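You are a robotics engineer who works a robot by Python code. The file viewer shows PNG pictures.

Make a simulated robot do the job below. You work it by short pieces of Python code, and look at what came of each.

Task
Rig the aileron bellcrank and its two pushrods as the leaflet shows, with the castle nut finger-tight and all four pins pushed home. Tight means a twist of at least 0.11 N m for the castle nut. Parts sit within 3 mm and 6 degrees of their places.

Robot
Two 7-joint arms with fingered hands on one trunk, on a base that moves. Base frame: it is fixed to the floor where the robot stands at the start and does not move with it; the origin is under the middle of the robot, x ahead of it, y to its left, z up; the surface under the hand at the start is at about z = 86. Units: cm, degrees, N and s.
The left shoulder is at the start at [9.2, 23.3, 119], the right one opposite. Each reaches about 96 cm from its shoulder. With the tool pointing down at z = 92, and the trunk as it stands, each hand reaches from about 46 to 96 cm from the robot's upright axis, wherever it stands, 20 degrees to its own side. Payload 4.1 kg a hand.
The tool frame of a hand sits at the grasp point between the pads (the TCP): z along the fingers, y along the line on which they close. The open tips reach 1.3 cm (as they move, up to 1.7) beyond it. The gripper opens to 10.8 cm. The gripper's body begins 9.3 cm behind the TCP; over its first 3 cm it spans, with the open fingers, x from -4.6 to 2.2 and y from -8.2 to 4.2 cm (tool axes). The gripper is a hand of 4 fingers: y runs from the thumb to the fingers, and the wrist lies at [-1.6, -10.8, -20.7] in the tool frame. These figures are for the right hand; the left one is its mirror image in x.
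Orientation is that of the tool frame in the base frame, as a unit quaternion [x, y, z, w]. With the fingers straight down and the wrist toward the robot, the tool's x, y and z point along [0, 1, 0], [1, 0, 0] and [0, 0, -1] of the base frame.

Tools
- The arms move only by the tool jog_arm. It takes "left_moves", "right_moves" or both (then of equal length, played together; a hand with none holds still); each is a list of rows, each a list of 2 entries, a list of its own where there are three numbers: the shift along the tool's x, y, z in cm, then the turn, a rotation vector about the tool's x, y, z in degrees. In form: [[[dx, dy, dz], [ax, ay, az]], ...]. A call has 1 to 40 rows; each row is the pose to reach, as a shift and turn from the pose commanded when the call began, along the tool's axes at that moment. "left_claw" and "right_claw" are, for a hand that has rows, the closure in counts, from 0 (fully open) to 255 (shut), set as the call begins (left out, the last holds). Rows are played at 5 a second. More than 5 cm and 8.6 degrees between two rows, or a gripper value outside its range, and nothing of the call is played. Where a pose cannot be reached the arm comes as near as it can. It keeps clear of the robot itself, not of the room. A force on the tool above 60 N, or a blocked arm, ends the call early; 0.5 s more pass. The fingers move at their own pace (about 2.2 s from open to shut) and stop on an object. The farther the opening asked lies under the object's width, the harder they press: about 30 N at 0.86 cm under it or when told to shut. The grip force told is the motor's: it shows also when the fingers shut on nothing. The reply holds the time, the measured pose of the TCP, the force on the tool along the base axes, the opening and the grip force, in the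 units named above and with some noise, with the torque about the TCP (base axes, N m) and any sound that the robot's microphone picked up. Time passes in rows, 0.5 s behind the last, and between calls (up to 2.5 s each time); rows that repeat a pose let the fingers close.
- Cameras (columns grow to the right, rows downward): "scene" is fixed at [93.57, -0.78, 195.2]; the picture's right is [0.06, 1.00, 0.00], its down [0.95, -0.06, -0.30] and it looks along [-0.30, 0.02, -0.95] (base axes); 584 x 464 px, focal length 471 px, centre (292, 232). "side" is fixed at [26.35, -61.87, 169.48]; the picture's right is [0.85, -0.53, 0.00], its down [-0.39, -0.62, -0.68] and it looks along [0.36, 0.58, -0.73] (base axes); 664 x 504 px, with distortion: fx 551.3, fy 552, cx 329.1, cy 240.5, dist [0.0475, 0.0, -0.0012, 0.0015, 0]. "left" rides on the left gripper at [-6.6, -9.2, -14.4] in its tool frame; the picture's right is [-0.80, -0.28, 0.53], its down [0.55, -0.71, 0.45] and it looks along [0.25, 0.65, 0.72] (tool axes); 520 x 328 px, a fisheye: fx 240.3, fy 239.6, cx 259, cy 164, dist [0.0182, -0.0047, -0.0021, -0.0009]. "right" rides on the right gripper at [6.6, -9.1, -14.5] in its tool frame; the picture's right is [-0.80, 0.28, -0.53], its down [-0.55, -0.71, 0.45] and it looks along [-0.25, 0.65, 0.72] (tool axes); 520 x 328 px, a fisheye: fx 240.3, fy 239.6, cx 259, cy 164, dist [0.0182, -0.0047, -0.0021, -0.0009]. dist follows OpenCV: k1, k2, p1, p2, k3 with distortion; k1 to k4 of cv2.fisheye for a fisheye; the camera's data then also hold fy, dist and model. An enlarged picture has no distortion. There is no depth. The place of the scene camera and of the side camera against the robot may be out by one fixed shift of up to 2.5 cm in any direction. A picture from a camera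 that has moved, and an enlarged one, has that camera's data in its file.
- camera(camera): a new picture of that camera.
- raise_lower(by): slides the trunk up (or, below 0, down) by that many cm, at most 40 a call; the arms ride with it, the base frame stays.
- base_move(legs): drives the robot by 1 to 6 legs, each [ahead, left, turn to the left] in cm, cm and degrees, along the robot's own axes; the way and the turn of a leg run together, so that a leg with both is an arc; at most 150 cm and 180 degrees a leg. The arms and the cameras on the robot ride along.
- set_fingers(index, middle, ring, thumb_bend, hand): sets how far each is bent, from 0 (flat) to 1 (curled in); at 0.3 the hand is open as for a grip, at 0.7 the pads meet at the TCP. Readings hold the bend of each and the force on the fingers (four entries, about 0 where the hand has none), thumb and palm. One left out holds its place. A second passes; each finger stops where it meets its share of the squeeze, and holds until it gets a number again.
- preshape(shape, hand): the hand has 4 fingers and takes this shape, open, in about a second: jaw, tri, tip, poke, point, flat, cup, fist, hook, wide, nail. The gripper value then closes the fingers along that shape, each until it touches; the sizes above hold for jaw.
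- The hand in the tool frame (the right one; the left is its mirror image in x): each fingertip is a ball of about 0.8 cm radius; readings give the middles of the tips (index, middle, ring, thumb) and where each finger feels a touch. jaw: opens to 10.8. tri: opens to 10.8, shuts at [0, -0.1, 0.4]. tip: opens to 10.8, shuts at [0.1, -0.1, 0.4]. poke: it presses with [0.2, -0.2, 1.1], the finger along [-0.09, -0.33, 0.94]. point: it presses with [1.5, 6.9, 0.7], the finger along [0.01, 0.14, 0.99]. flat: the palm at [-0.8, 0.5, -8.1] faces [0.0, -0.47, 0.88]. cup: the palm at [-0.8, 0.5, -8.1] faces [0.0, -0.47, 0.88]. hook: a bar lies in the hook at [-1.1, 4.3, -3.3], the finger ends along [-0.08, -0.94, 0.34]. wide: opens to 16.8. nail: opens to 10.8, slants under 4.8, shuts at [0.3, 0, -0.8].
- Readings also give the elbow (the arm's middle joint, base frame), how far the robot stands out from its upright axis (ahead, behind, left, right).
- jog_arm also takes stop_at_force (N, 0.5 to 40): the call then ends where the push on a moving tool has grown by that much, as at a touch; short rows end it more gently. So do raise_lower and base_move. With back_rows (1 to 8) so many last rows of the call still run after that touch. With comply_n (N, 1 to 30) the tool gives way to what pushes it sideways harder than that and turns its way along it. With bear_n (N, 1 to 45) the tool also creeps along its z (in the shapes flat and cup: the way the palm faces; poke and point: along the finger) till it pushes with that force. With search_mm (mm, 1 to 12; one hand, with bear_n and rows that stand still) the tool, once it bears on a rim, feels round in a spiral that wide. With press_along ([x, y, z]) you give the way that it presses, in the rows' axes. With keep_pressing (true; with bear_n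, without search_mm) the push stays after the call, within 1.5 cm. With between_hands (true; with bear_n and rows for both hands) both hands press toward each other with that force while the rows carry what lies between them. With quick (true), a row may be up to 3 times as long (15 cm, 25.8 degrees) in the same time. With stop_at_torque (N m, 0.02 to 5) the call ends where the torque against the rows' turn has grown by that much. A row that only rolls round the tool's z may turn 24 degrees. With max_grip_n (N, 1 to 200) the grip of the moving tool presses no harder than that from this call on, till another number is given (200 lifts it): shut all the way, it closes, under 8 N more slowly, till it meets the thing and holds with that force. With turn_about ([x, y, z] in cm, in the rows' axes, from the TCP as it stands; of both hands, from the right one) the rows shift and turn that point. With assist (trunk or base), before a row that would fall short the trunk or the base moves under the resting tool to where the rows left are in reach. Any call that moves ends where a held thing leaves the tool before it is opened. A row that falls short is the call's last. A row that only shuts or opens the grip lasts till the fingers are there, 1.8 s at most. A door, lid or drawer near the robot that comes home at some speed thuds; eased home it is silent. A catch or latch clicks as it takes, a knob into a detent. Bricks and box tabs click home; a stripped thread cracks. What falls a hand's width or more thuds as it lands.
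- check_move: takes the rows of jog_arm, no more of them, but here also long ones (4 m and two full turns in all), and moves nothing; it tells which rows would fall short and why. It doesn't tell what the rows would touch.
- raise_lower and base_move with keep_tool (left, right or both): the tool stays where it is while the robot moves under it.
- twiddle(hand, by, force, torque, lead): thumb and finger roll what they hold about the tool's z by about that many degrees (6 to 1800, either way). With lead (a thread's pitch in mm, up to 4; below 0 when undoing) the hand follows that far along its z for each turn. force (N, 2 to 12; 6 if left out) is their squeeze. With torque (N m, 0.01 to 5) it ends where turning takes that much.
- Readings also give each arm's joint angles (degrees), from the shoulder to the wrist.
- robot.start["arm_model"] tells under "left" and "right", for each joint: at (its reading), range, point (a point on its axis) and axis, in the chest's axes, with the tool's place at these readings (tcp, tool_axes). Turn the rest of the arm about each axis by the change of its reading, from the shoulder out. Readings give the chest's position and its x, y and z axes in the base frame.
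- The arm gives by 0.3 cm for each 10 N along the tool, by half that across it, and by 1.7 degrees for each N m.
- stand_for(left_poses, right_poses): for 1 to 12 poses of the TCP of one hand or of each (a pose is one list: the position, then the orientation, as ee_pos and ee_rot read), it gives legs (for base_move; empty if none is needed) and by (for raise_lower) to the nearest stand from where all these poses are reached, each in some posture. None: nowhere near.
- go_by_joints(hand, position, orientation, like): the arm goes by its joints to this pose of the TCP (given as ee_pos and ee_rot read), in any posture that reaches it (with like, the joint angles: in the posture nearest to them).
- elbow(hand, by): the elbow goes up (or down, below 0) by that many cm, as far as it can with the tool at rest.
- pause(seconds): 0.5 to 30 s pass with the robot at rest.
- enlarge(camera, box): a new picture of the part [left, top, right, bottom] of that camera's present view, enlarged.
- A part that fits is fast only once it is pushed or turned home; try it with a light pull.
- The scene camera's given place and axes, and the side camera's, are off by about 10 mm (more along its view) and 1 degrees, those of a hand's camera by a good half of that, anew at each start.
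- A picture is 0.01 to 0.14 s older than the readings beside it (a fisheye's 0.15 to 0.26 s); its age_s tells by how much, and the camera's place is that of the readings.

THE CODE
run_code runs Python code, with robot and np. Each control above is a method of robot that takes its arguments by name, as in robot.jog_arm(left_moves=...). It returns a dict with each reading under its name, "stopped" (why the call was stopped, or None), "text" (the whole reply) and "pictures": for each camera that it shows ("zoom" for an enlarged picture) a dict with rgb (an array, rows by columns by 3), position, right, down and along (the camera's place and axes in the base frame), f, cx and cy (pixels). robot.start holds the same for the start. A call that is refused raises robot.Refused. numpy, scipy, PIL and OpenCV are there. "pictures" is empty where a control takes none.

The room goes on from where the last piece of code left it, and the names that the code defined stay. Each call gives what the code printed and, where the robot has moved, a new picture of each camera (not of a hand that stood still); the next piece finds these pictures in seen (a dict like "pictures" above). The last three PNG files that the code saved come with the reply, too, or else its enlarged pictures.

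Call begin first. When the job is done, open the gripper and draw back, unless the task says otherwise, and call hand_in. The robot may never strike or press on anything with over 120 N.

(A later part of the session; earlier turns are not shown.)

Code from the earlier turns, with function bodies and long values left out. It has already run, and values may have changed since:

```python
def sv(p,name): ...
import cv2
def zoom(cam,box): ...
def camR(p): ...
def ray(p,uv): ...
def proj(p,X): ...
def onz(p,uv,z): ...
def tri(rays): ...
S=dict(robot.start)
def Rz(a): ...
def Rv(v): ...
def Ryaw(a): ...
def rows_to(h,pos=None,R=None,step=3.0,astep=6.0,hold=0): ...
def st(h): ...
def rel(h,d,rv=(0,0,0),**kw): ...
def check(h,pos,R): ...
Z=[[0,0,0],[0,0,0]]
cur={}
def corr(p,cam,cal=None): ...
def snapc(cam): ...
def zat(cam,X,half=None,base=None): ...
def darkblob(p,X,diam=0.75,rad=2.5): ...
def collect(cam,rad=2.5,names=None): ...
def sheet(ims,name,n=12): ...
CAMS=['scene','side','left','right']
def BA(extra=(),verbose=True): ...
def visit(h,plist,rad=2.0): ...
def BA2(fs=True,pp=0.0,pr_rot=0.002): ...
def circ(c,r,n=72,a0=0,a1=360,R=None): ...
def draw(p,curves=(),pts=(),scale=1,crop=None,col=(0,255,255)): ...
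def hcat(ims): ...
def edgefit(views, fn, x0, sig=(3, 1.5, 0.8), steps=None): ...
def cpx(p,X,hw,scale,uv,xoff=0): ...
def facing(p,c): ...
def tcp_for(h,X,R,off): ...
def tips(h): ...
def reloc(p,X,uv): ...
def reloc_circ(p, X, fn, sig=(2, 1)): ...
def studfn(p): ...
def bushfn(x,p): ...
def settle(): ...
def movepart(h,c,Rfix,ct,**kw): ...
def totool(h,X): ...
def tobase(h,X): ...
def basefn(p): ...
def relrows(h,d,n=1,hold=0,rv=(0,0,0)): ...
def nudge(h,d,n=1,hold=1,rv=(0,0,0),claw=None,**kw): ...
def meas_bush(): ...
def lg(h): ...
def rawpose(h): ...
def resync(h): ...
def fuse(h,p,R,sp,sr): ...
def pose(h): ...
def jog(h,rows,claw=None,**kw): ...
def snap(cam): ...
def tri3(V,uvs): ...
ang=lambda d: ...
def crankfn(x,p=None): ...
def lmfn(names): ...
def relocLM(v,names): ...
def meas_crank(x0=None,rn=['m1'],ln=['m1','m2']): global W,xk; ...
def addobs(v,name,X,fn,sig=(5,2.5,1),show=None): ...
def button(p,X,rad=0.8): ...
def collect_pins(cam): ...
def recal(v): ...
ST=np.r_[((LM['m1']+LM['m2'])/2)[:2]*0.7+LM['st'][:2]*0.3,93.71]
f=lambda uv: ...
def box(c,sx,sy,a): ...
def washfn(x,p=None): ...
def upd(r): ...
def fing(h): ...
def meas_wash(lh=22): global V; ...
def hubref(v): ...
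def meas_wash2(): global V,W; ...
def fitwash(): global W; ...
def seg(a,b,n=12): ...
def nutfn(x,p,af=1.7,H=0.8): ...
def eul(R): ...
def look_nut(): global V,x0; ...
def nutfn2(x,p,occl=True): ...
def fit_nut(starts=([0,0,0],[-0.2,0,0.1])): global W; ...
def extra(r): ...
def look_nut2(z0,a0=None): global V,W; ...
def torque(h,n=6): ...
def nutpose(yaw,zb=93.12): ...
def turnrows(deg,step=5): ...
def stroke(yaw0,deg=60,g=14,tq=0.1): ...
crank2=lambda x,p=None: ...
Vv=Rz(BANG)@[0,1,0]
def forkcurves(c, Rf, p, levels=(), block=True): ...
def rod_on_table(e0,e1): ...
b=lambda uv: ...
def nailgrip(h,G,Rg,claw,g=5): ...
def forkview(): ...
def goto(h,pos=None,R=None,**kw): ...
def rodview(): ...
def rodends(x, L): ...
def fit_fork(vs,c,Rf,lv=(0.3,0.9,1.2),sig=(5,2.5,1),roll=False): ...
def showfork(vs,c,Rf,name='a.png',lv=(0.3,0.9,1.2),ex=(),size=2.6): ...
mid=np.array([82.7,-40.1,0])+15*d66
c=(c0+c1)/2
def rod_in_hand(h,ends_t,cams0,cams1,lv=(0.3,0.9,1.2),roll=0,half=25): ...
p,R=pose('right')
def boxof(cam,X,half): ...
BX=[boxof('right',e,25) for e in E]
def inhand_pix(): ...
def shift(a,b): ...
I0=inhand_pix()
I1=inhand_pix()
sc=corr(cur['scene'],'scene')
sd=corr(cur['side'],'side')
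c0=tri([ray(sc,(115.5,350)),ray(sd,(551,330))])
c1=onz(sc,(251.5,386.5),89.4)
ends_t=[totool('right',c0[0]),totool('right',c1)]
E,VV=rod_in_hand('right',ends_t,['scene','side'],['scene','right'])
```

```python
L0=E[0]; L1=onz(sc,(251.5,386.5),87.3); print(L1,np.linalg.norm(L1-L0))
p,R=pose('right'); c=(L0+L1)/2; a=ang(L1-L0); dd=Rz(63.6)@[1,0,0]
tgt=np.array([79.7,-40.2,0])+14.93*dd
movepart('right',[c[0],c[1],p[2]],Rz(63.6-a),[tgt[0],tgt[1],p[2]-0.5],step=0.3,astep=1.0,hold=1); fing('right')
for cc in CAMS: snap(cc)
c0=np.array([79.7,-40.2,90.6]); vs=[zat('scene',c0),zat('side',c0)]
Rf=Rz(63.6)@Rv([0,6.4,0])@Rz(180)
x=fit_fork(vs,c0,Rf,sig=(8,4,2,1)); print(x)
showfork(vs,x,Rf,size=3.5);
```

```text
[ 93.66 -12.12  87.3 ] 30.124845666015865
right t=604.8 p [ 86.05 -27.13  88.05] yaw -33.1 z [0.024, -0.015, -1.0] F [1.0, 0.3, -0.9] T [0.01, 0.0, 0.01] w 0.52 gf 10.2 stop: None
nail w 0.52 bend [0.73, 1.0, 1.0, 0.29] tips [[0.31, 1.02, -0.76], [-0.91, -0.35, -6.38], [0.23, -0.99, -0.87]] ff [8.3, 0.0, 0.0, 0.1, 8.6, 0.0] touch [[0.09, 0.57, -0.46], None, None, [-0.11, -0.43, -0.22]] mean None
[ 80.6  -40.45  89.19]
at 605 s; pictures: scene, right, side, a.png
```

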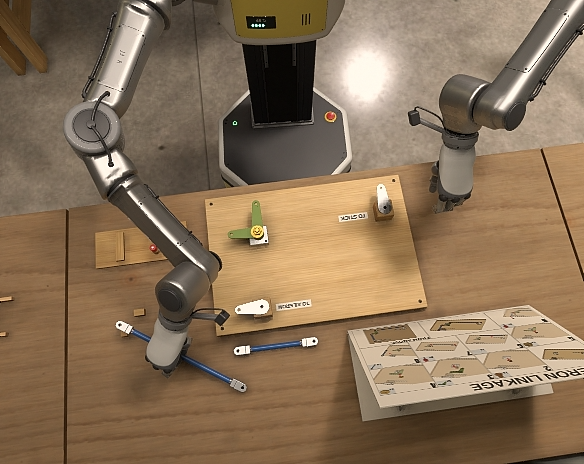

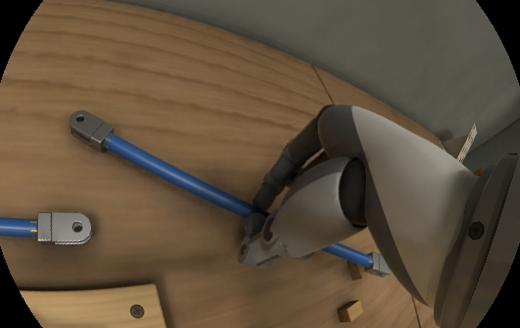

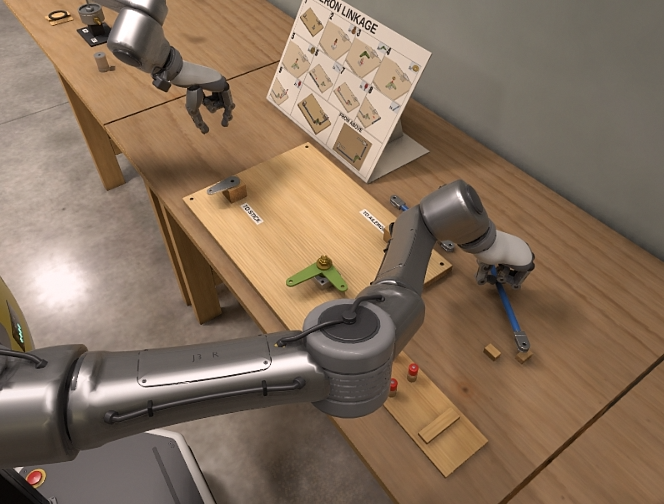

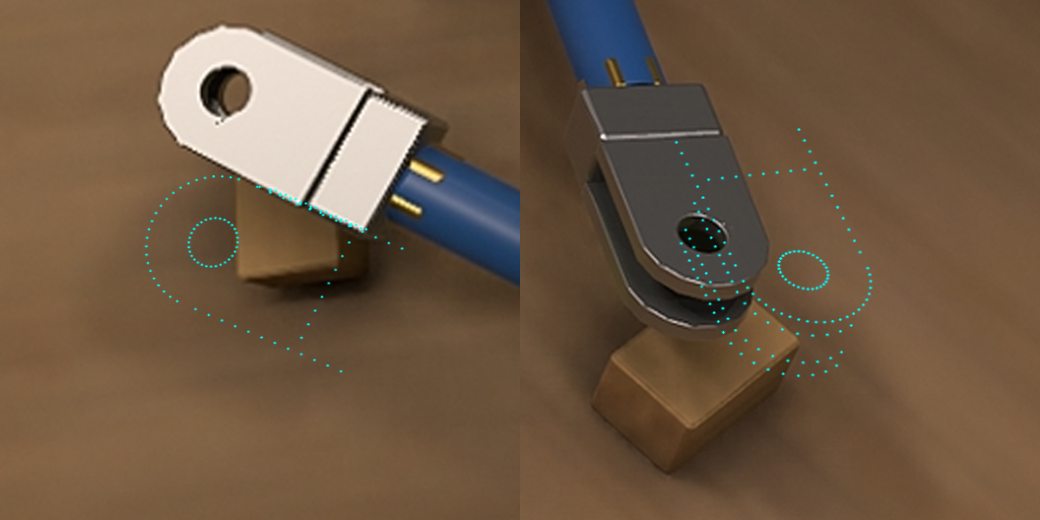

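```python
sc=corr(cur['scene'],'scene'); sd=corr(cur['side'],'side')
c0=tri([ray(sc,(120,324.5)),ray(sd,(523,342))])[0]; x=fit_fork(vs,c0,Rf,sig=(4,2,1)); print(c0,x)
d=np.array([79.45,-40.1,0])-x; d[2]=0; lat=d-dd*(d@dd); print(d)
nudge('right',lat/2+dd*(d@dd)+[0,0,-0.3],n=4,rv=[0,0,np.degrees(-(lat@Rz(90)@dd)/30)])
nudge('right',[0,0,-0.9],n=9,stop_at_force=2); settle(); fing('right')
for cc in CAMS: snap(cc)
c0=np.array([79.5,-40.1,88.7]); vs=[zat('scene',c0),zat('side',c0)]
Rf=Rz(63.6)@Rv([0,2.8,0])@Rz(180)
x=fit_fork(vs,c0,Rf,sig=(5,2,1)); print(x)
showfork(vs,x,Rf,size=3.5);
```

```text
[ 78.67 -39.56  91.18] [ 78.87 -39.6   91.26]
[ 0.58 -0.5   0.  ]
right t=605.9 p [ 86.29 -27.48  87.83] yaw -31.9 z [0.027, -0.014, -1.0] F [0.6, 0.5, -0.5] T [0.0, -0.01, 0.0] w 0.52 gf 10.3 stop: None
right t=608.6 p [ 86.32 -27.47  87.1 ] yaw -32.2 z [0.027, -0.012, -1.0] F [-1.0, 1.1, 0.3] T [0.05, -0.02, 0.01] w 0.52 gf 9.8 stop: stopped in row 10 (right hand): the force on the tool changed by as much as was asked; the commanded pose now lies on the row's line, as far along as the tool got
nail w 0.52 bend [0.73, 1.0, 1.0, 0.29] tips [[0.31, 1.02, -0.76], [-0.91, -0.35, -6.38], [0.23, -0.99, -0.87]] ff [8.9, 0.0, 0.0, 0.0, 9.8, 0.1] touch [[0.13, 0.58, -0.55], None, None, [-0.15, -0.43, -0.33]] mean [-0.02, 0.37, 0.52]
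[ 79.45 -40.47  88.76]
at 609 s; pictures: scene, right, side, a.png
```

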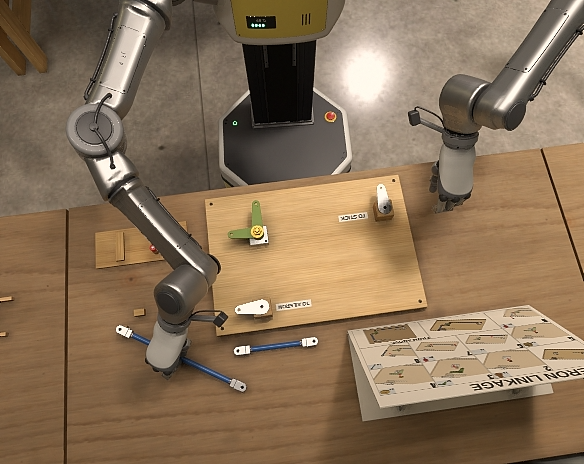

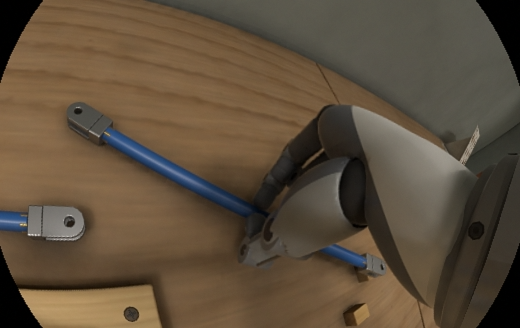

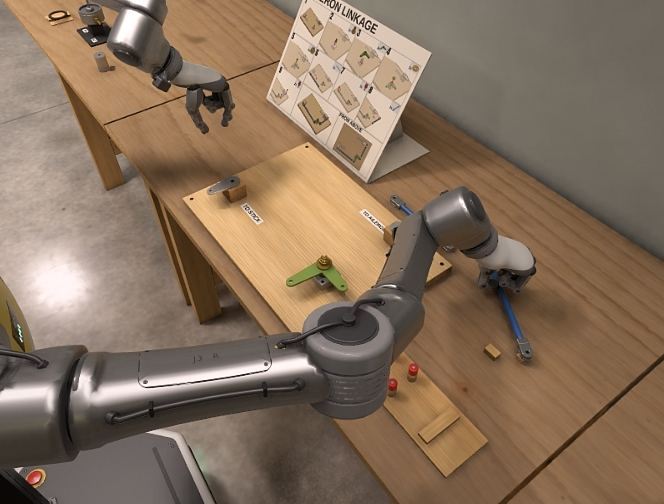

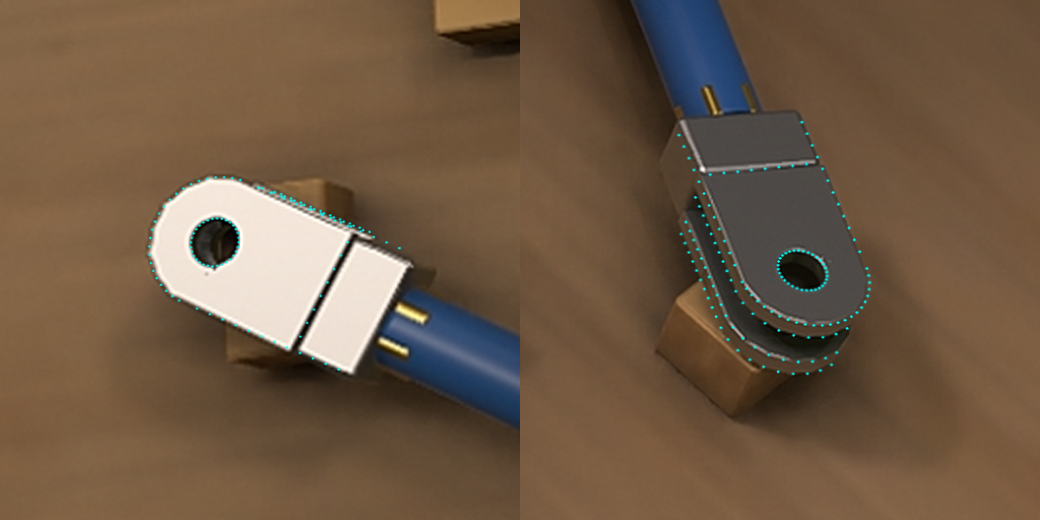

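```python
jog('right',[Z]*4,185); nudge('right',[0,0,5],n=5); upd(robot.preshape(shape='tri',hand='right')); jog('right',[Z]*4,190)
ends_t=[totool('right',x),totool('right',np.r_[x[:2],0]+30*Rz(ang(L1-x))[:,0]*0.9988+[0,0,87.25])]
snap('scene'); L1=onz(corr(cur['scene'],'scene'),(242.5,388),87.25); ends_t[1]=totool('right',L1)
E,VV=rod_in_hand('right',ends_t,['scene','side'],['scene','right'])
```

```text
right t=612.4 p [ 86.37 -27.5   92.04] yaw -32.2 z [0.026, -0.014, -1.0] F [-0.1, 0.3, -0.8] T [0.02, 0.01, -0.01] w 2.98 gf 0.0 stop: None
pred [array([ 79.43, -40.47,  88.72]), array([ 93.78, -14.08,  87.18])] 
meas [array([ 79.4 , -40.45,  88.71]), array([ 93.65, -14.11,  87.26])] len 29.98 dir 61.59 dz -1.45
at 616 s; pictures: scene, right, side, a.png, b.png
```

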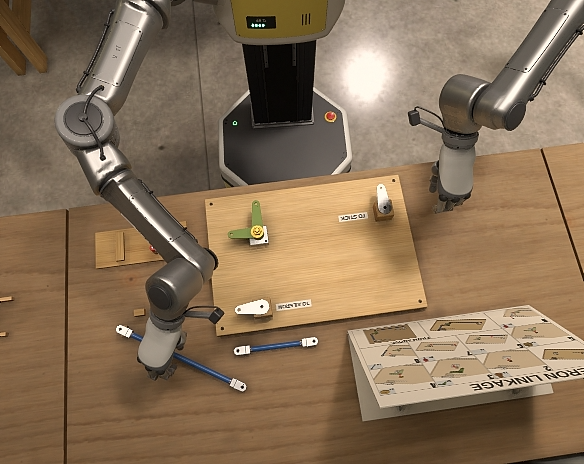

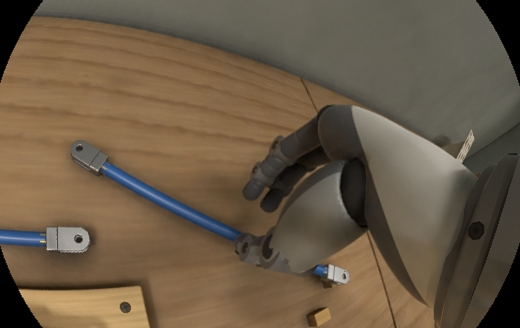

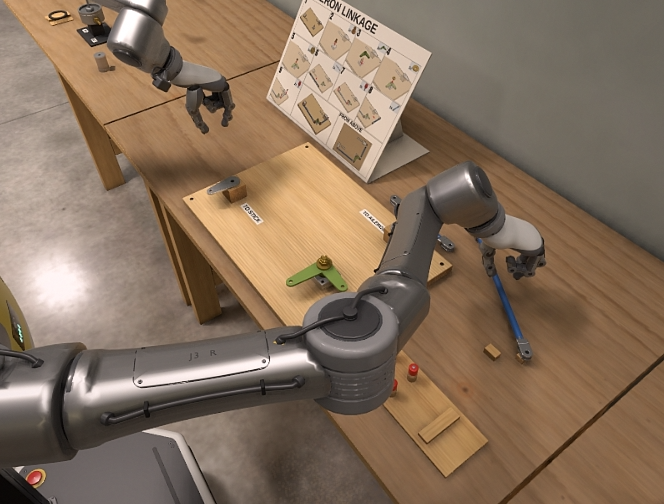

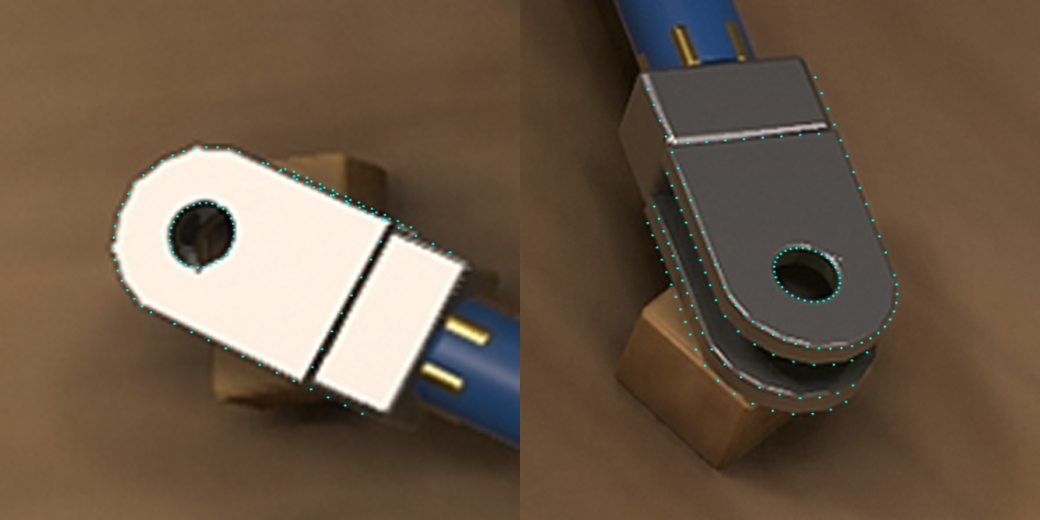

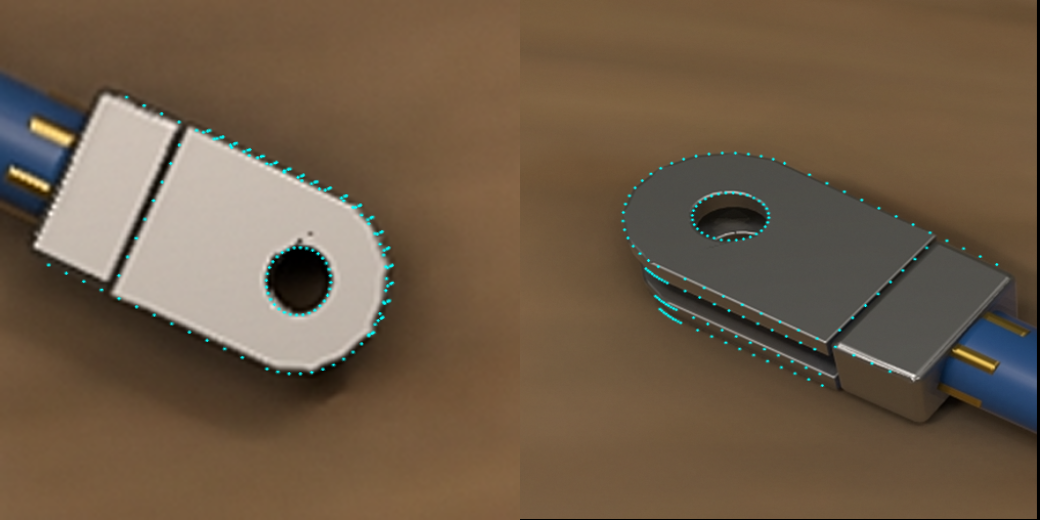

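```python
def rodframe(E):
    d=E[1]-E[0]; a=ang(d); pt=np.degrees(np.arcsin(d[2]/np.linalg.norm(d))); Rr=Rz(a)@Rv([0,-pt,0])
    return (E[0]+E[1])/2-Rr[:,2]*0.6,Rr
def tool_for_rod(Rr,sgn=1,tilt=-3):
    xt=Rr[:,0]*sgn; zt=-Rr[:,2]; return np.c_[xt,np.cross(zt,xt),zt]@Rv([tilt,0,0])
RC,Rr=rodframe(E); Rg=tool_for_rod(Rr); G=tcp_for('right',RC,Rg,[0,-0.12,0.28]); print(RC,G)
goto('right',G+[0,0,2.5],Rg,hold=1); snap('right'); goto('right',G+[0,0,0.8],Rg,step=1,hold=1); snap('right'); goto('right',G,Rg,step=0.4,hold=1,stop_at_force=3); snap('right'); print(tips('right')[[0,1,3]])
jog('right',[Z]*7,255,max_grip_n=7); st('right'); fing('right')
jog('right',[Z]*4,255,max_grip_n=16); st('right'); fing('right')
ends_t=[totool('right',e) for e in E]
E2,VV=rod_in_hand('right',ends_t,['scene','side'],['scene','right'])
```

```text
[ 86.51 -27.31  87.39] [ 86.61 -27.34  87.67]
right t=616.5 p [ 86.62 -27.37  90.18] yaw -28.2 z [0.023, -0.068, -0.997] F [-0.8, 0.1, -0.4] T [-0.01, -0.01, 0.03] w 2.91 gf 0.1 stop: None
right t=617.4 p [ 86.6  -27.35  88.46] yaw -28.2 z [0.023, -0.067, -0.997] F [-0.4, 0.6, 0.0] T [0.0, -0.03, 0.01] w 2.91 gf 0.0 stop: None
right t=618.3 p [ 86.62 -27.34  87.67] yaw -28.3 z [0.023, -0.067, -0.997] F [0.6, 0.1, 0.6] T [-0.01, -0.02, 0.0] w 2.91 gf 0.0 stop: None
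[[ 88.83 -27.65  87.31]
 [ 87.99 -29.26  87.38]
 [ 84.62 -26.44  87.16]]
right t=620.8 p [ 86.62 -27.34  87.64] yaw -28.4 z [0.022, -0.067, -0.997] F [-0.3, 0.6, -0.6] T [0.0, -0.04, 0.0] w 0.83 gf 7.0 stop: None
tri w 0.83 bend [0.69, 0.69, 1.0, 0.65] tips [[0.88, 0.89, 0.36], [-0.97, 0.97, 0.43], [-0.04, -1.48, 0.29]] ff [2.3, 3.2, 0.0, 0.1, 5.6, 0.0] touch [[0.87, 0.41, 0.44], [-0.97, 0.32, 0.39], None, [-0.01, -0.74, 0.27]] mean [-0.02, -0.09, 0.08]
right t=622.1 p [ 86.62 -27.34  87.64] yaw -28.4 z [0.022, -0.067, -0.997] F [1.0, -0.4, -0.3] T [-0.01, 0.04, 0.0] w 0.71 gf 16.0 stop: None
tri w 0.71 bend [0.7, 0.7, 1.0, 0.65] tips [[0.93, 0.88, 0.42], [-1.02, 0.83, 0.38], [-0.04, -1.33, 0.24]] ff [6.9, 7.3, 0.0, 0.0, 14.4, 0.0] touch [[1.02, 0.31, 0.33], [-0.96, 0.27, 0.36], None, [-0.04, -0.84, 0.36]] mean [0.12, 0.11, -0.03]
pred [array([ 79.4 , -40.45,  88.71]), array([ 93.65, -14.11,  87.26])] 
meas [array([ 79.04, -40.25,  88.7 ]), array([ 93.8 , -14.21,  87.21])] len 29.97 dir 60.46 dz -1.49
at 622 s; pictures: scene, right, side, a.png, b.png
```

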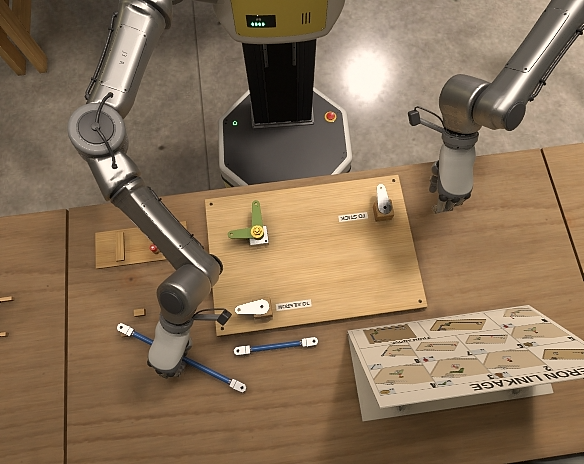

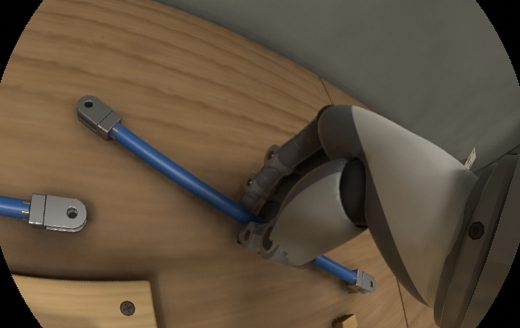

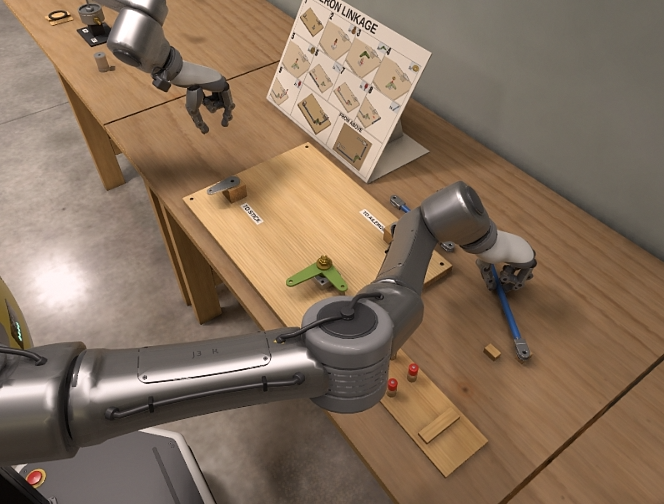

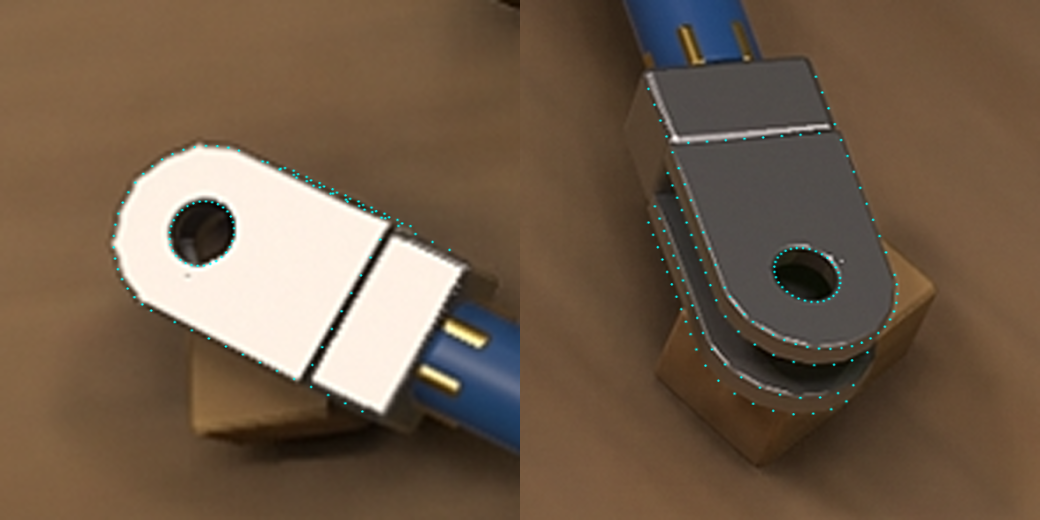

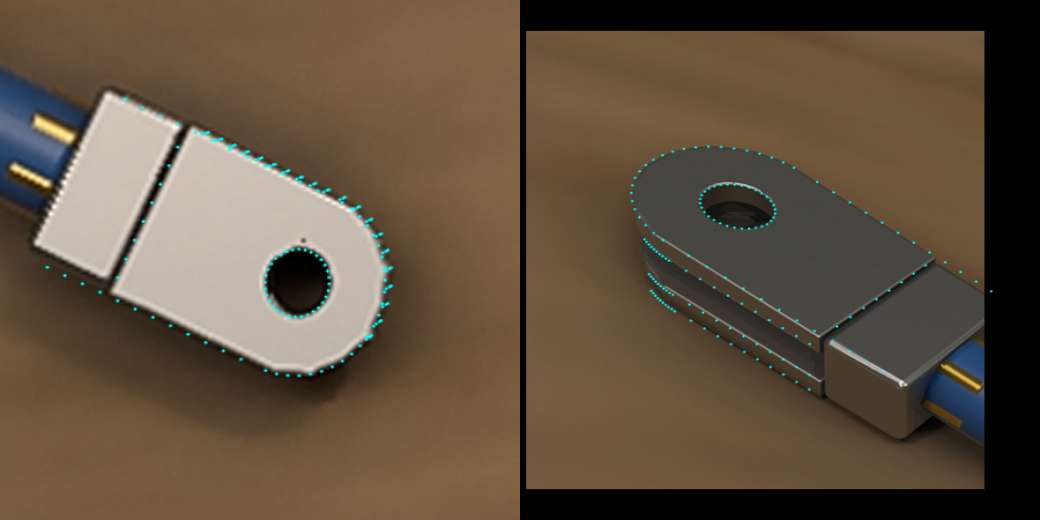

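```python
ends_t=[totool('right',e) for e in E2]
nudge('right',[0,0,1.0],n=4,hold=2); fing('right'); snap('right')
BX=[boxof('right',tobase('right',t)-[0,0,0.5],25) for t in ends_t]
I0=inhand_pix(); upd(robot.pause(seconds=10)); I1=inhand_pix(); upd(robot.pause(seconds=10)); I2=inhand_pix(); print([shift(a,b) for a,b in zip(I0,I1)],[shift(a,b) for a,b in zip(I0,I2)]); fing('right')
E2,VV=rod_in_hand('right',ends_t,['scene','side','right'],['scene','right'])
```

```text
right t=623.8 p [ 86.62 -27.33  88.66] yaw -28.4 z [0.022, -0.067, -0.997] F [0.1, 0.0, -1.4] T [0.04, -0.02, 0.04] w 0.66 gf 16.5 stop: None
tri w 0.66 bend [0.7, 0.7, 1.0, 0.65] tips [[0.99, 0.81, 0.39], [-1.02, 0.83, 0.38], [-0.04, -1.33, 0.24]] ff [6.9, 7.4, 0.0, 0.0, 14.1, 0.0] touch [[1.03, 0.27, 0.28], [-0.99, 0.3, 0.23], None, [0.02, -0.85, 0.41]] mean [0.02, -0.19, -1.11]
[(40, -2, 0.65), (3, 39, 0.69)] [(21, -16, 0.75), (-17, 31, 0.85)]
tri w 0.57 bend [0.7, 0.7, 1.0, 0.65] tips [[0.95, 0.77, 0.44], [-0.92, 0.72, 0.44], [-0.04, -1.33, 0.24]] ff [5.9, 8.6, 0.0, 0.1, 14.4, 0.1] touch [[1.02, 0.37, 0.42], [-1.0, 0.33, 0.33], None, [-0.04, -0.9, 0.22]] mean [-0.02, 0.01, -0.9]
pred [array([ 79.02, -40.22,  89.71]), array([ 93.82, -14.21,  88.22])] 
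meas [array([ 79.01, -40.14,  89.89]), array([ 93.79, -14.18,  88.1 ])] len 29.93 dir 60.34 dz -1.79
at 644 s; pictures: scene, right, side, a.png, b.png
```

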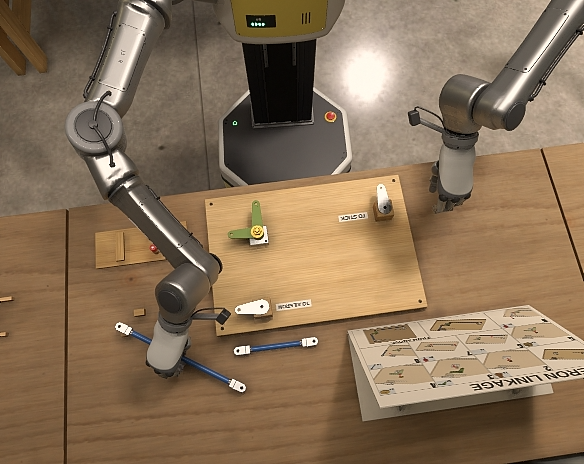

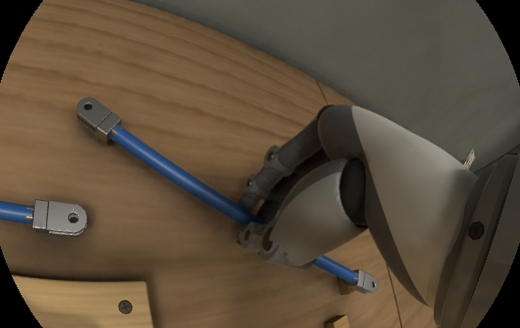

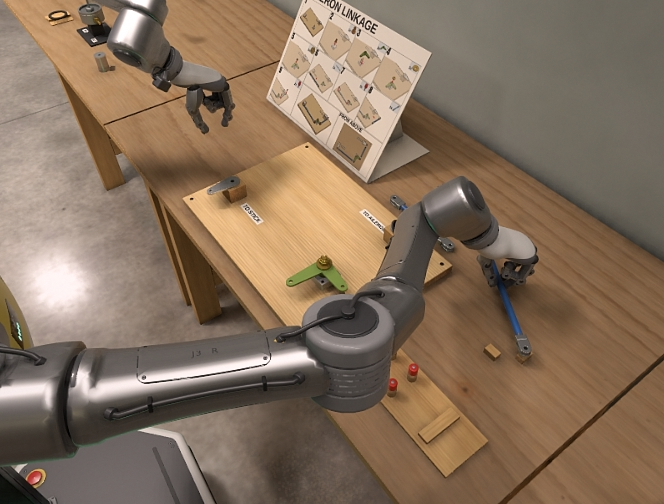

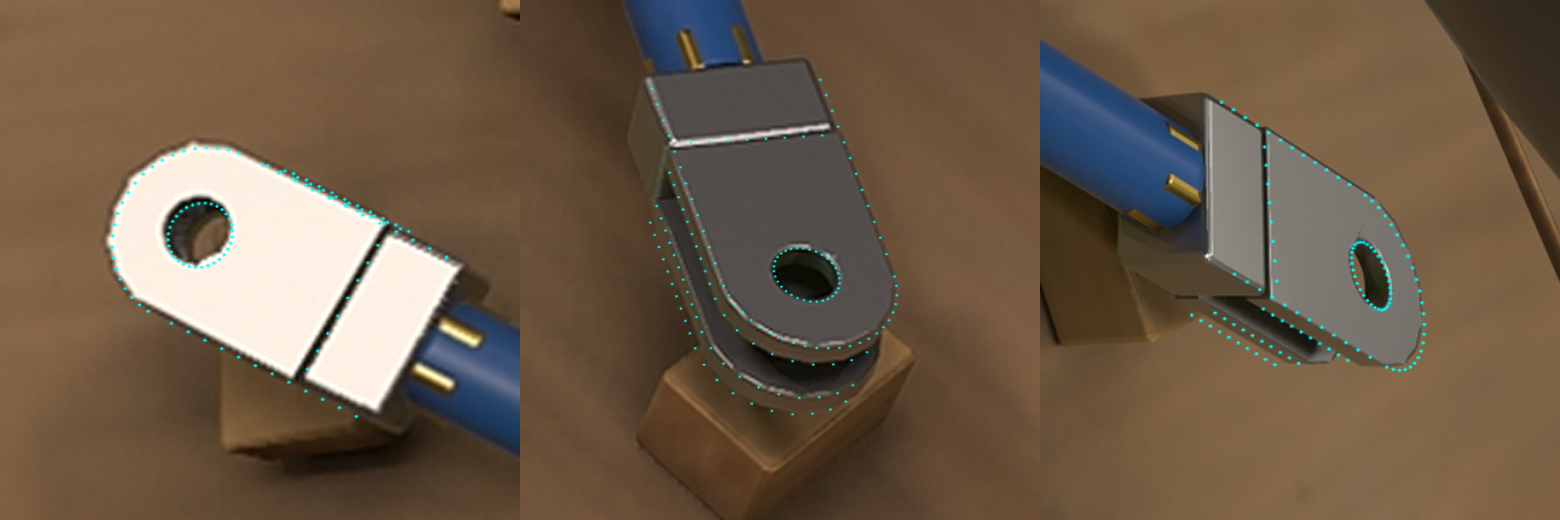

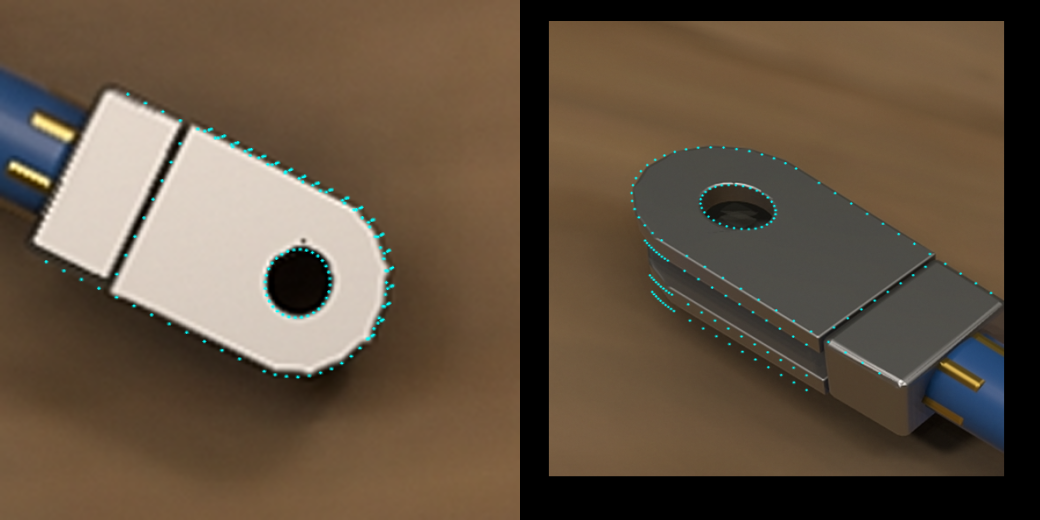

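```python
def series(n,dt):
    I0=inhand_pix(); out=[]
    for i in range(n):
        upd(robot.pause(seconds=dt)); I=inhand_pix(); print([shift(a,b)[:2] for a,b in zip(I0,I)],S['right_grip_width'],S['right_grasp_force'],S['right_finger forces'])
series(6,1.5)
jog('right',[Z]*6,255,max_grip_n=200); fing('right')
series(6,1.5)
```

```text
[(0, -1), (0, 0)] 0.55 16.0 [6.2, 8.6, 0.0, 0.1, 14.8, 0.0]
[(-1, -4), (-1, 1)] 0.55 15.6 [6.2, 8.7, 0.0, 0.0, 14.7, 0.0]
[(-1, -4), (-1, 1)] 0.55 16.6 [6.1, 8.7, 0.0, 0.0, 14.8, 0.0]
[(-1, -4), (-1, 1)] 0.55 16.0 [6.2, 8.7, 0.0, 0.0, 14.8, 0.0]
[(-1, -4), (-1, 1)] 0.55 15.8 [6.1, 8.7, 0.0, 0.1, 14.7, 0.0]
[(-1, -7), (0, 0)] 0.59 16.7 [6.8, 9.1, 0.1, 0.1, 15.7, 0.1]
tri w 0.35 bend [0.69, 0.7, 1.0, 0.65] tips [[1.24, 0.73, 0.31], [-1.0, 0.77, 0.42], [0.07, -1.36, 0.32]] ff [14.3, 15.3, 0.1, 0.0, 29.4, 0.0] touch [[1.14, 0.28, 0.41], [-0.94, 0.41, 0.42], None, [0.06, -0.77, 0.31]] mean [0.12, -0.01, -0.93]
[(20, 170), (-41, -170)] 0.24 30.6 [14.9, 16.6, 0.1, 0.1, 31.5, 0.0]
[(25, 100), (100, -34)] 0.32 29.8 [14.2, 15.7, 0.0, 0.1, 29.9, 0.0]
[(23, 98), (98, -35)] 0.32 29.9 [14.2, 15.6, 0.0, 0.0, 29.9, 0.0]
[(23, 98), (98, -35)] 0.32 29.9 [14.3, 15.6, 0.1, 0.1, 29.8, 0.0]
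[(25, 106), (106, -36)] 0.31 30.2 [14.9, 14.6, 0.0, 0.0, 29.5, 0.0]
[(24, 105), (104, -36)] 0.31 30.3 [14.2, 14.0, 0.1, 0.1, 28.1, 0.1]
at 663 s; pictures: scene, right, side, 1096_zoom.png, 1098_zoom.png, 1099_zoom.png
```

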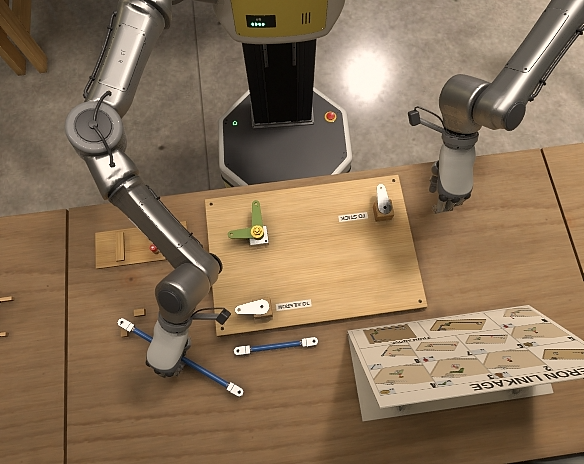

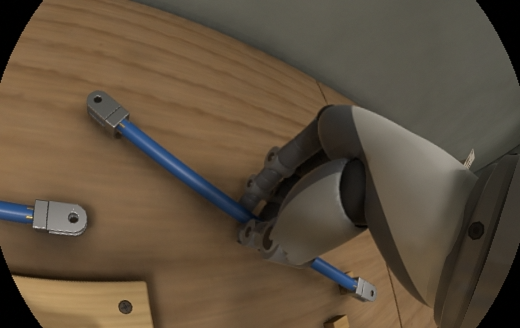

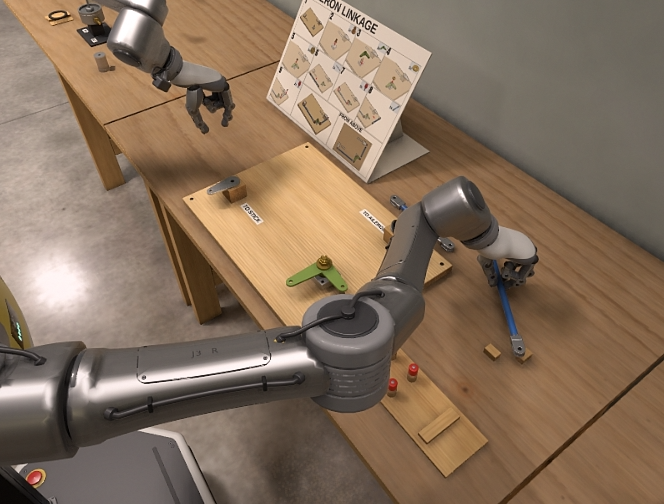

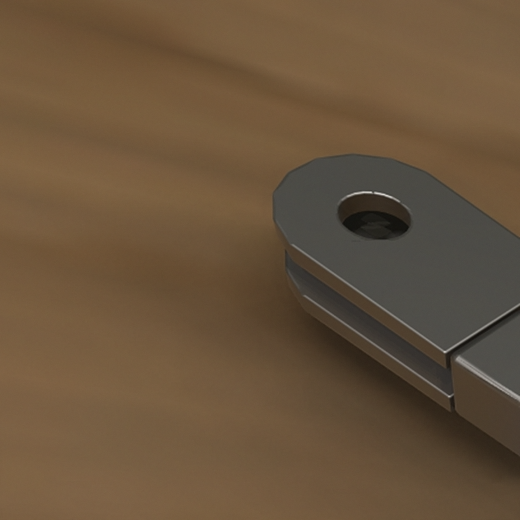

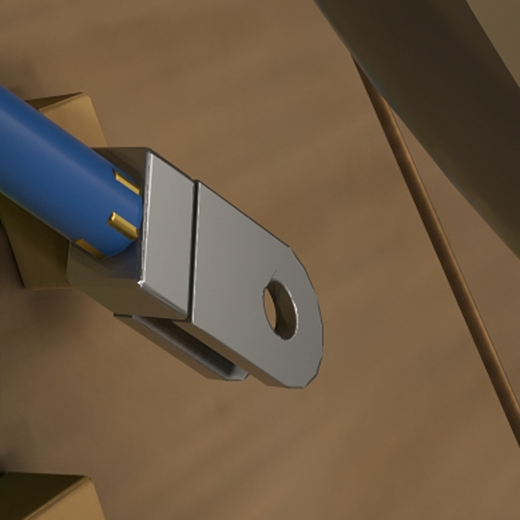

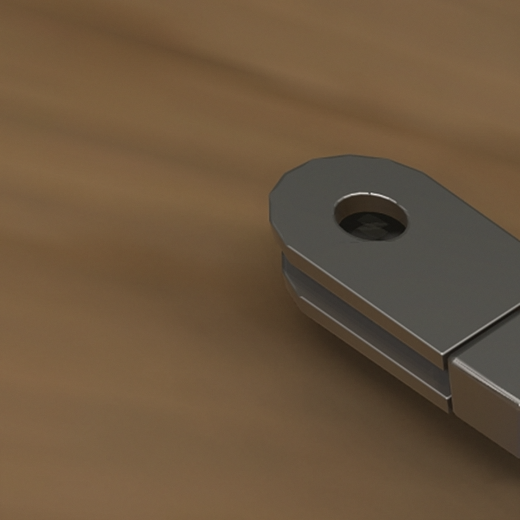

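```python
def crank_angle(cams=('scene',),a0=None,arms='B',save='a.png'):
    global KA
    a0=KA if a0 is None else a0; out=[]; ims=[]
    for cc in cams:
        snap(cc); X=ST+Rz(a0)@np.array([0,-6,0] if arms=='B' else [-7,0,0]); X[2]=91.86
        v=zat(cc,(X+np.r_[ST[:2],91.86])/2,45 if cc in('left','right') else None)
        if cc in('left','right'): v=relocLM(v,['m1'])
        fn=lambda x,p:[crankfn(np.r_[ST[:2],92.06,0,0,x[0]])[i] for i in ((3,5) if arms=='B' else (2,4))]
        x=edgefit([v],fn,[a0],sig=(4,2,1),steps=[0.3]); out.append(x[0]); ims.append(draw(v,fn(x,v),crop=(X,100),scale=2))
    sv(hcat(ims),save); print('crank angle',np.round(out,2)); KA=float(np.mean(out)); return KA
KA=0.3; crank_angle()
jog('left',[Z]*4,240,max_grip_n=5); fing('left')
Rg=Ryaw(3.5); P0=np.r_[ST[:2],0]+Rz(KA)@np.array([-5.8,1.0+0.65+0.6,0])+[0,0,91.66+0.35]
goto('left',P0+[0,0,6],Rg); snap('left'); goto('left',P0,Rg,step=1,hold=1,stop_at_force=3); snap('left')
for i in range(8):
    d=0.3 if KA<0.8 and i<2 else min(0.2,max(0.03,np.radians(3.5-KA)*6.0*0.8))
    nudge('left',-Vv*d,n=3,hold=2); print(S.get('left_mean force')); crank_angle()
    if KA>3.35: break
```

```text
crank angle [-0.14]
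tip w 0.53 bend [0.67, 0.93, 0.95, 0.68] tips [[-0.09, 1.1, 0.4], [0.88, -0.42, -5.17], [-0.01, -1.21, 0.24]] ff [0.1, 0.0, 0.0, 0.1, 0.1, 0.1] touch None mean [-0.13, -0.06, -0.05]
left t=669.6 p [54.5  -6.41 98.09] yaw 3.4 z [-0.001, -0.004, -1.0] F [-0.2, -0.7, 0.5] T [0.0, -0.02, 0.0] w 0.53 gf 0.2 stop: None
left t=672.8 p [54.47 -6.43 91.99] yaw 3.5 z [-0.001, 0.002, -1.0] F [-0.2, 0.4, -1.0] T [-0.02, -0.02, -0.02] w 0.53 gf 0.1 stop: None
left t=674.3 p [54.44 -6.73 92.01] yaw 3.4 z [-0.0, 0.005, -1.0] F [-0.1, -0.2, 0.2] T [0.02, 0.0, -0.02] w 0.53 gf 0.0 stop: None
[0.31, 0.01, -0.29]
crank angle [-0.14]
left t=675.8 p [54.46 -7.05 92.01] yaw 3.4 z [-0.001, 0.005, -1.0] F [0.7, 0.3, 0.8] T [-0.02, -0.02, 0.01] w 0.53 gf 0.0 stop: None
[-0.03, 0.29, -0.31]
crank angle [2.43]
left t=677.3 p [54.47 -7.14 91.99] yaw 3.4 z [-0.001, 0.006, -1.0] F [0.5, 0.6, 0.5] T [0.0, 0.01, 0.03] w 0.53 gf 0.0 stop: None
[0.14, 0.38, -0.09]
crank angle [3.52]
at 677 s; pictures: scene, left, side, a.png
```

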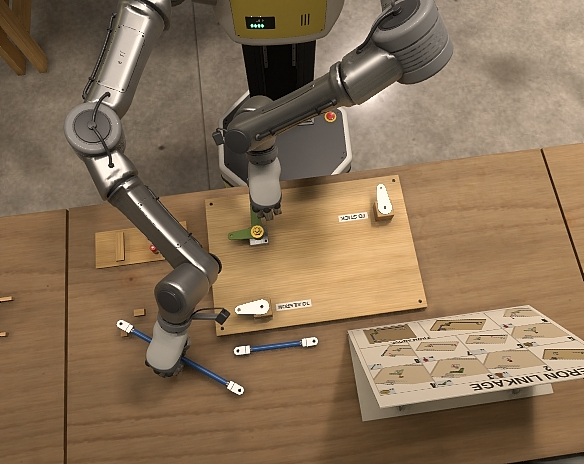

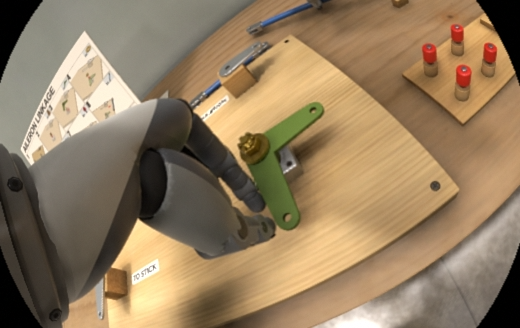

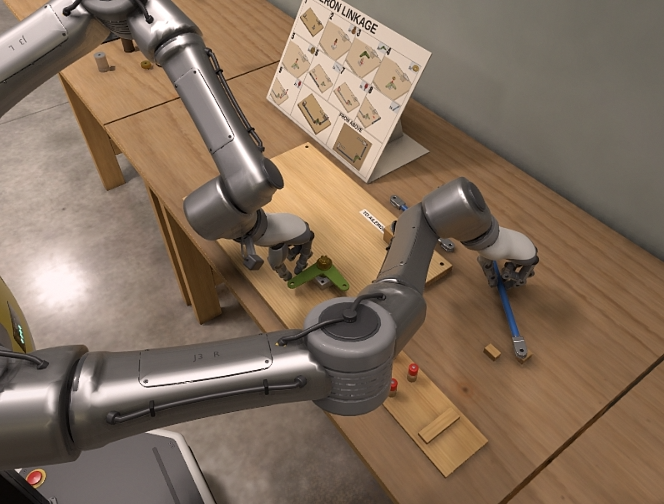

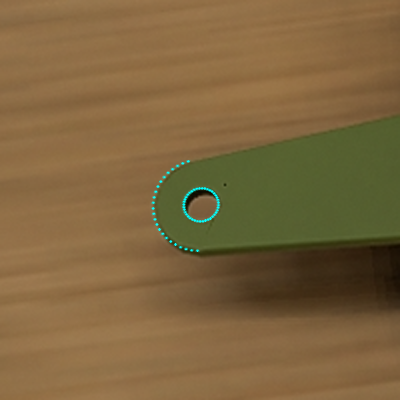

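```python
nudge('left',Vv*0.6,n=2); nudge('left',[0,0,7],n=4); settle(); crank_angle(('scene',),arms='A'); crank_angle(('scene','left'),arms='A')
goto('left',[60,25,103],Ryaw(0))
for RL,PL in [(Rv([-35,0,0])@Ryaw(-30),[63,36,94]),(Rv([-35,0,0])@Ryaw(-10),[63,37,94])]: print(check('left',PL,RL)[:260])
print(S['left_joint angles'])
def rodfn(x,p,L,ends=(0,1),lv=(0.3,0.9,1.2)):
    out=[]
    for i,(c,Rf) in enumerate(rodends(x,L)):
        if i in ends: out+=forkcurves(c,Rf,p,lv)
    return out
def fit_rod(views,x0,L,sig=(4,2,1)):
    # views: list of (picture, end)
    vs=[dict(v,end=e) for v,e in views]
    return edgefit(vs,lambda x,p:rodfn(x,p,L,(p['end'],)),x0,sig=sig,steps=[.02,.02,.02,.1,.1,1.0])
def rod_x(h,RT):
    p,R=pose(h); c=p+R@RT[0]; Rr=R@RT[1]; a=ang(Rr[:,0]); pt=np.degrees(np.arcsin(Rr[2,0])); Q=(Rz(a)@Rv([0,-pt,0])).T@Rr
    return np.r_[c,a,pt,np.degrees(np.arctan2(Q[2,1],Q[1,1]))]
def rod_T(h,x):
    p,R=pose(h); return (R.T@(x[:3]-p),R.T@Rz(x[3])@Rv([0,-x[4],0])@Rv([x[5],0,0]))
def show_rod(views,x,L,ex=()):
    en=rodends(x,L)
    for e,nm in ((0,'a.png'),(1,'b.png')):
        vs=[v for v,k in views if k==e]
        if vs: showfork(vs,en[e][0],en[e][1],nm,ex=ex,size=3.2)
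for cc in CAMS: snap(cc)
sc=corr(cur['scene'],'scene'); sd=corr(cur['side'],'side'); rr=corr(cur['right'],'right')
e0=tri([ray(sc,(122,323)),ray(sd,(521,351)),ray(rr,(372,293))]); e1=tri([ray(sc,(239,392)),ray(rr,(98,100))]); print(e0,e1)
views=[(zat(cc,e0[0],25 if cc=='right' else None),0) for cc in('scene','side','right')]+[(zat(cc,e1[0]-[0.4,0.6,0.5],25 if cc=='right' else None),1) for cc in('scene','right')]
c,Rr=rodframe([e0[0],e1[0]]); x=fit_rod(views,np.r_[c,ang(Rr[:,0]),np.degrees(np.arcsin(Rr[2,0])),0],30,(6,3,1.5,1)); print(x); show_rod(views,x,30)
RT=rod_T('right',x); print(RT)
```

```text
left t=678.4 p [54.44 -6.55 91.96] yaw 3.4 z [-0.001, 0.006, -1.0] F [-0.1, -0.9, -0.6] T [-0.01, -0.03, -0.01] w 0.53 gf 0.2 stop: None
left t=679.9 p [54.38 -6.58 98.97] yaw 3.4 z [-0.001, 0.006, -1.0] F [0.6, 0.3, -0.5] T [-0.01, 0.0, 0.01] w 0.53 gf 0.1 stop: None
crank angle [4.02]
  reloc left ['m1'] [ 0.1 -0. ]
crank angle [4.02 4.19]
left t=683.2 p [ 59.96  25.02 102.94] yaw 0.4 z [-0.001, -0.006, -1.0] F [-0.2, 0.3, -0.2] T [0.01, 0.01, -0.01] w 0.53 gf 0.0 stop: None
left hand would fall short: row 1 (row 1: joint 7 at its end (1 is at the shoulder); short by 6.9 cm and 22.0 degrees; another posture of the arm reaches the last pose; with assist the robot looks for a place from which the rows are in reach)
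left fingertips a
left hand would fall short: row 1 (row 1: joint 7 at its end (1 is at the shoulder); short by 1.9 cm and 5.0 degrees; another posture of the arm reaches the last pose; with assist the robot looks for a place from which the rows are in reach)
left fingertips at
[118.4, 76.3, -116.0, 111.4, -100.3, 49.2, -115.6]
(array([ 78.12, -39.91,  89.56]), [0.141, 0.114, 0.123]) (array([ 94.56, -14.73,  88.03]), [0.052, 0.052])
[ 86.3  -27.21  88.35  57.83  -2.55  -5.87]
(array([-0.04, -0.36,  0.29]), array([[ 1.  ,  0.06,  0.  ],
       [ 0.06, -1.  , -0.05],
       [-0.  ,  0.05, -1.  ]]))
at 683 s; pictures: scene, left, side, a.png, b.png
```

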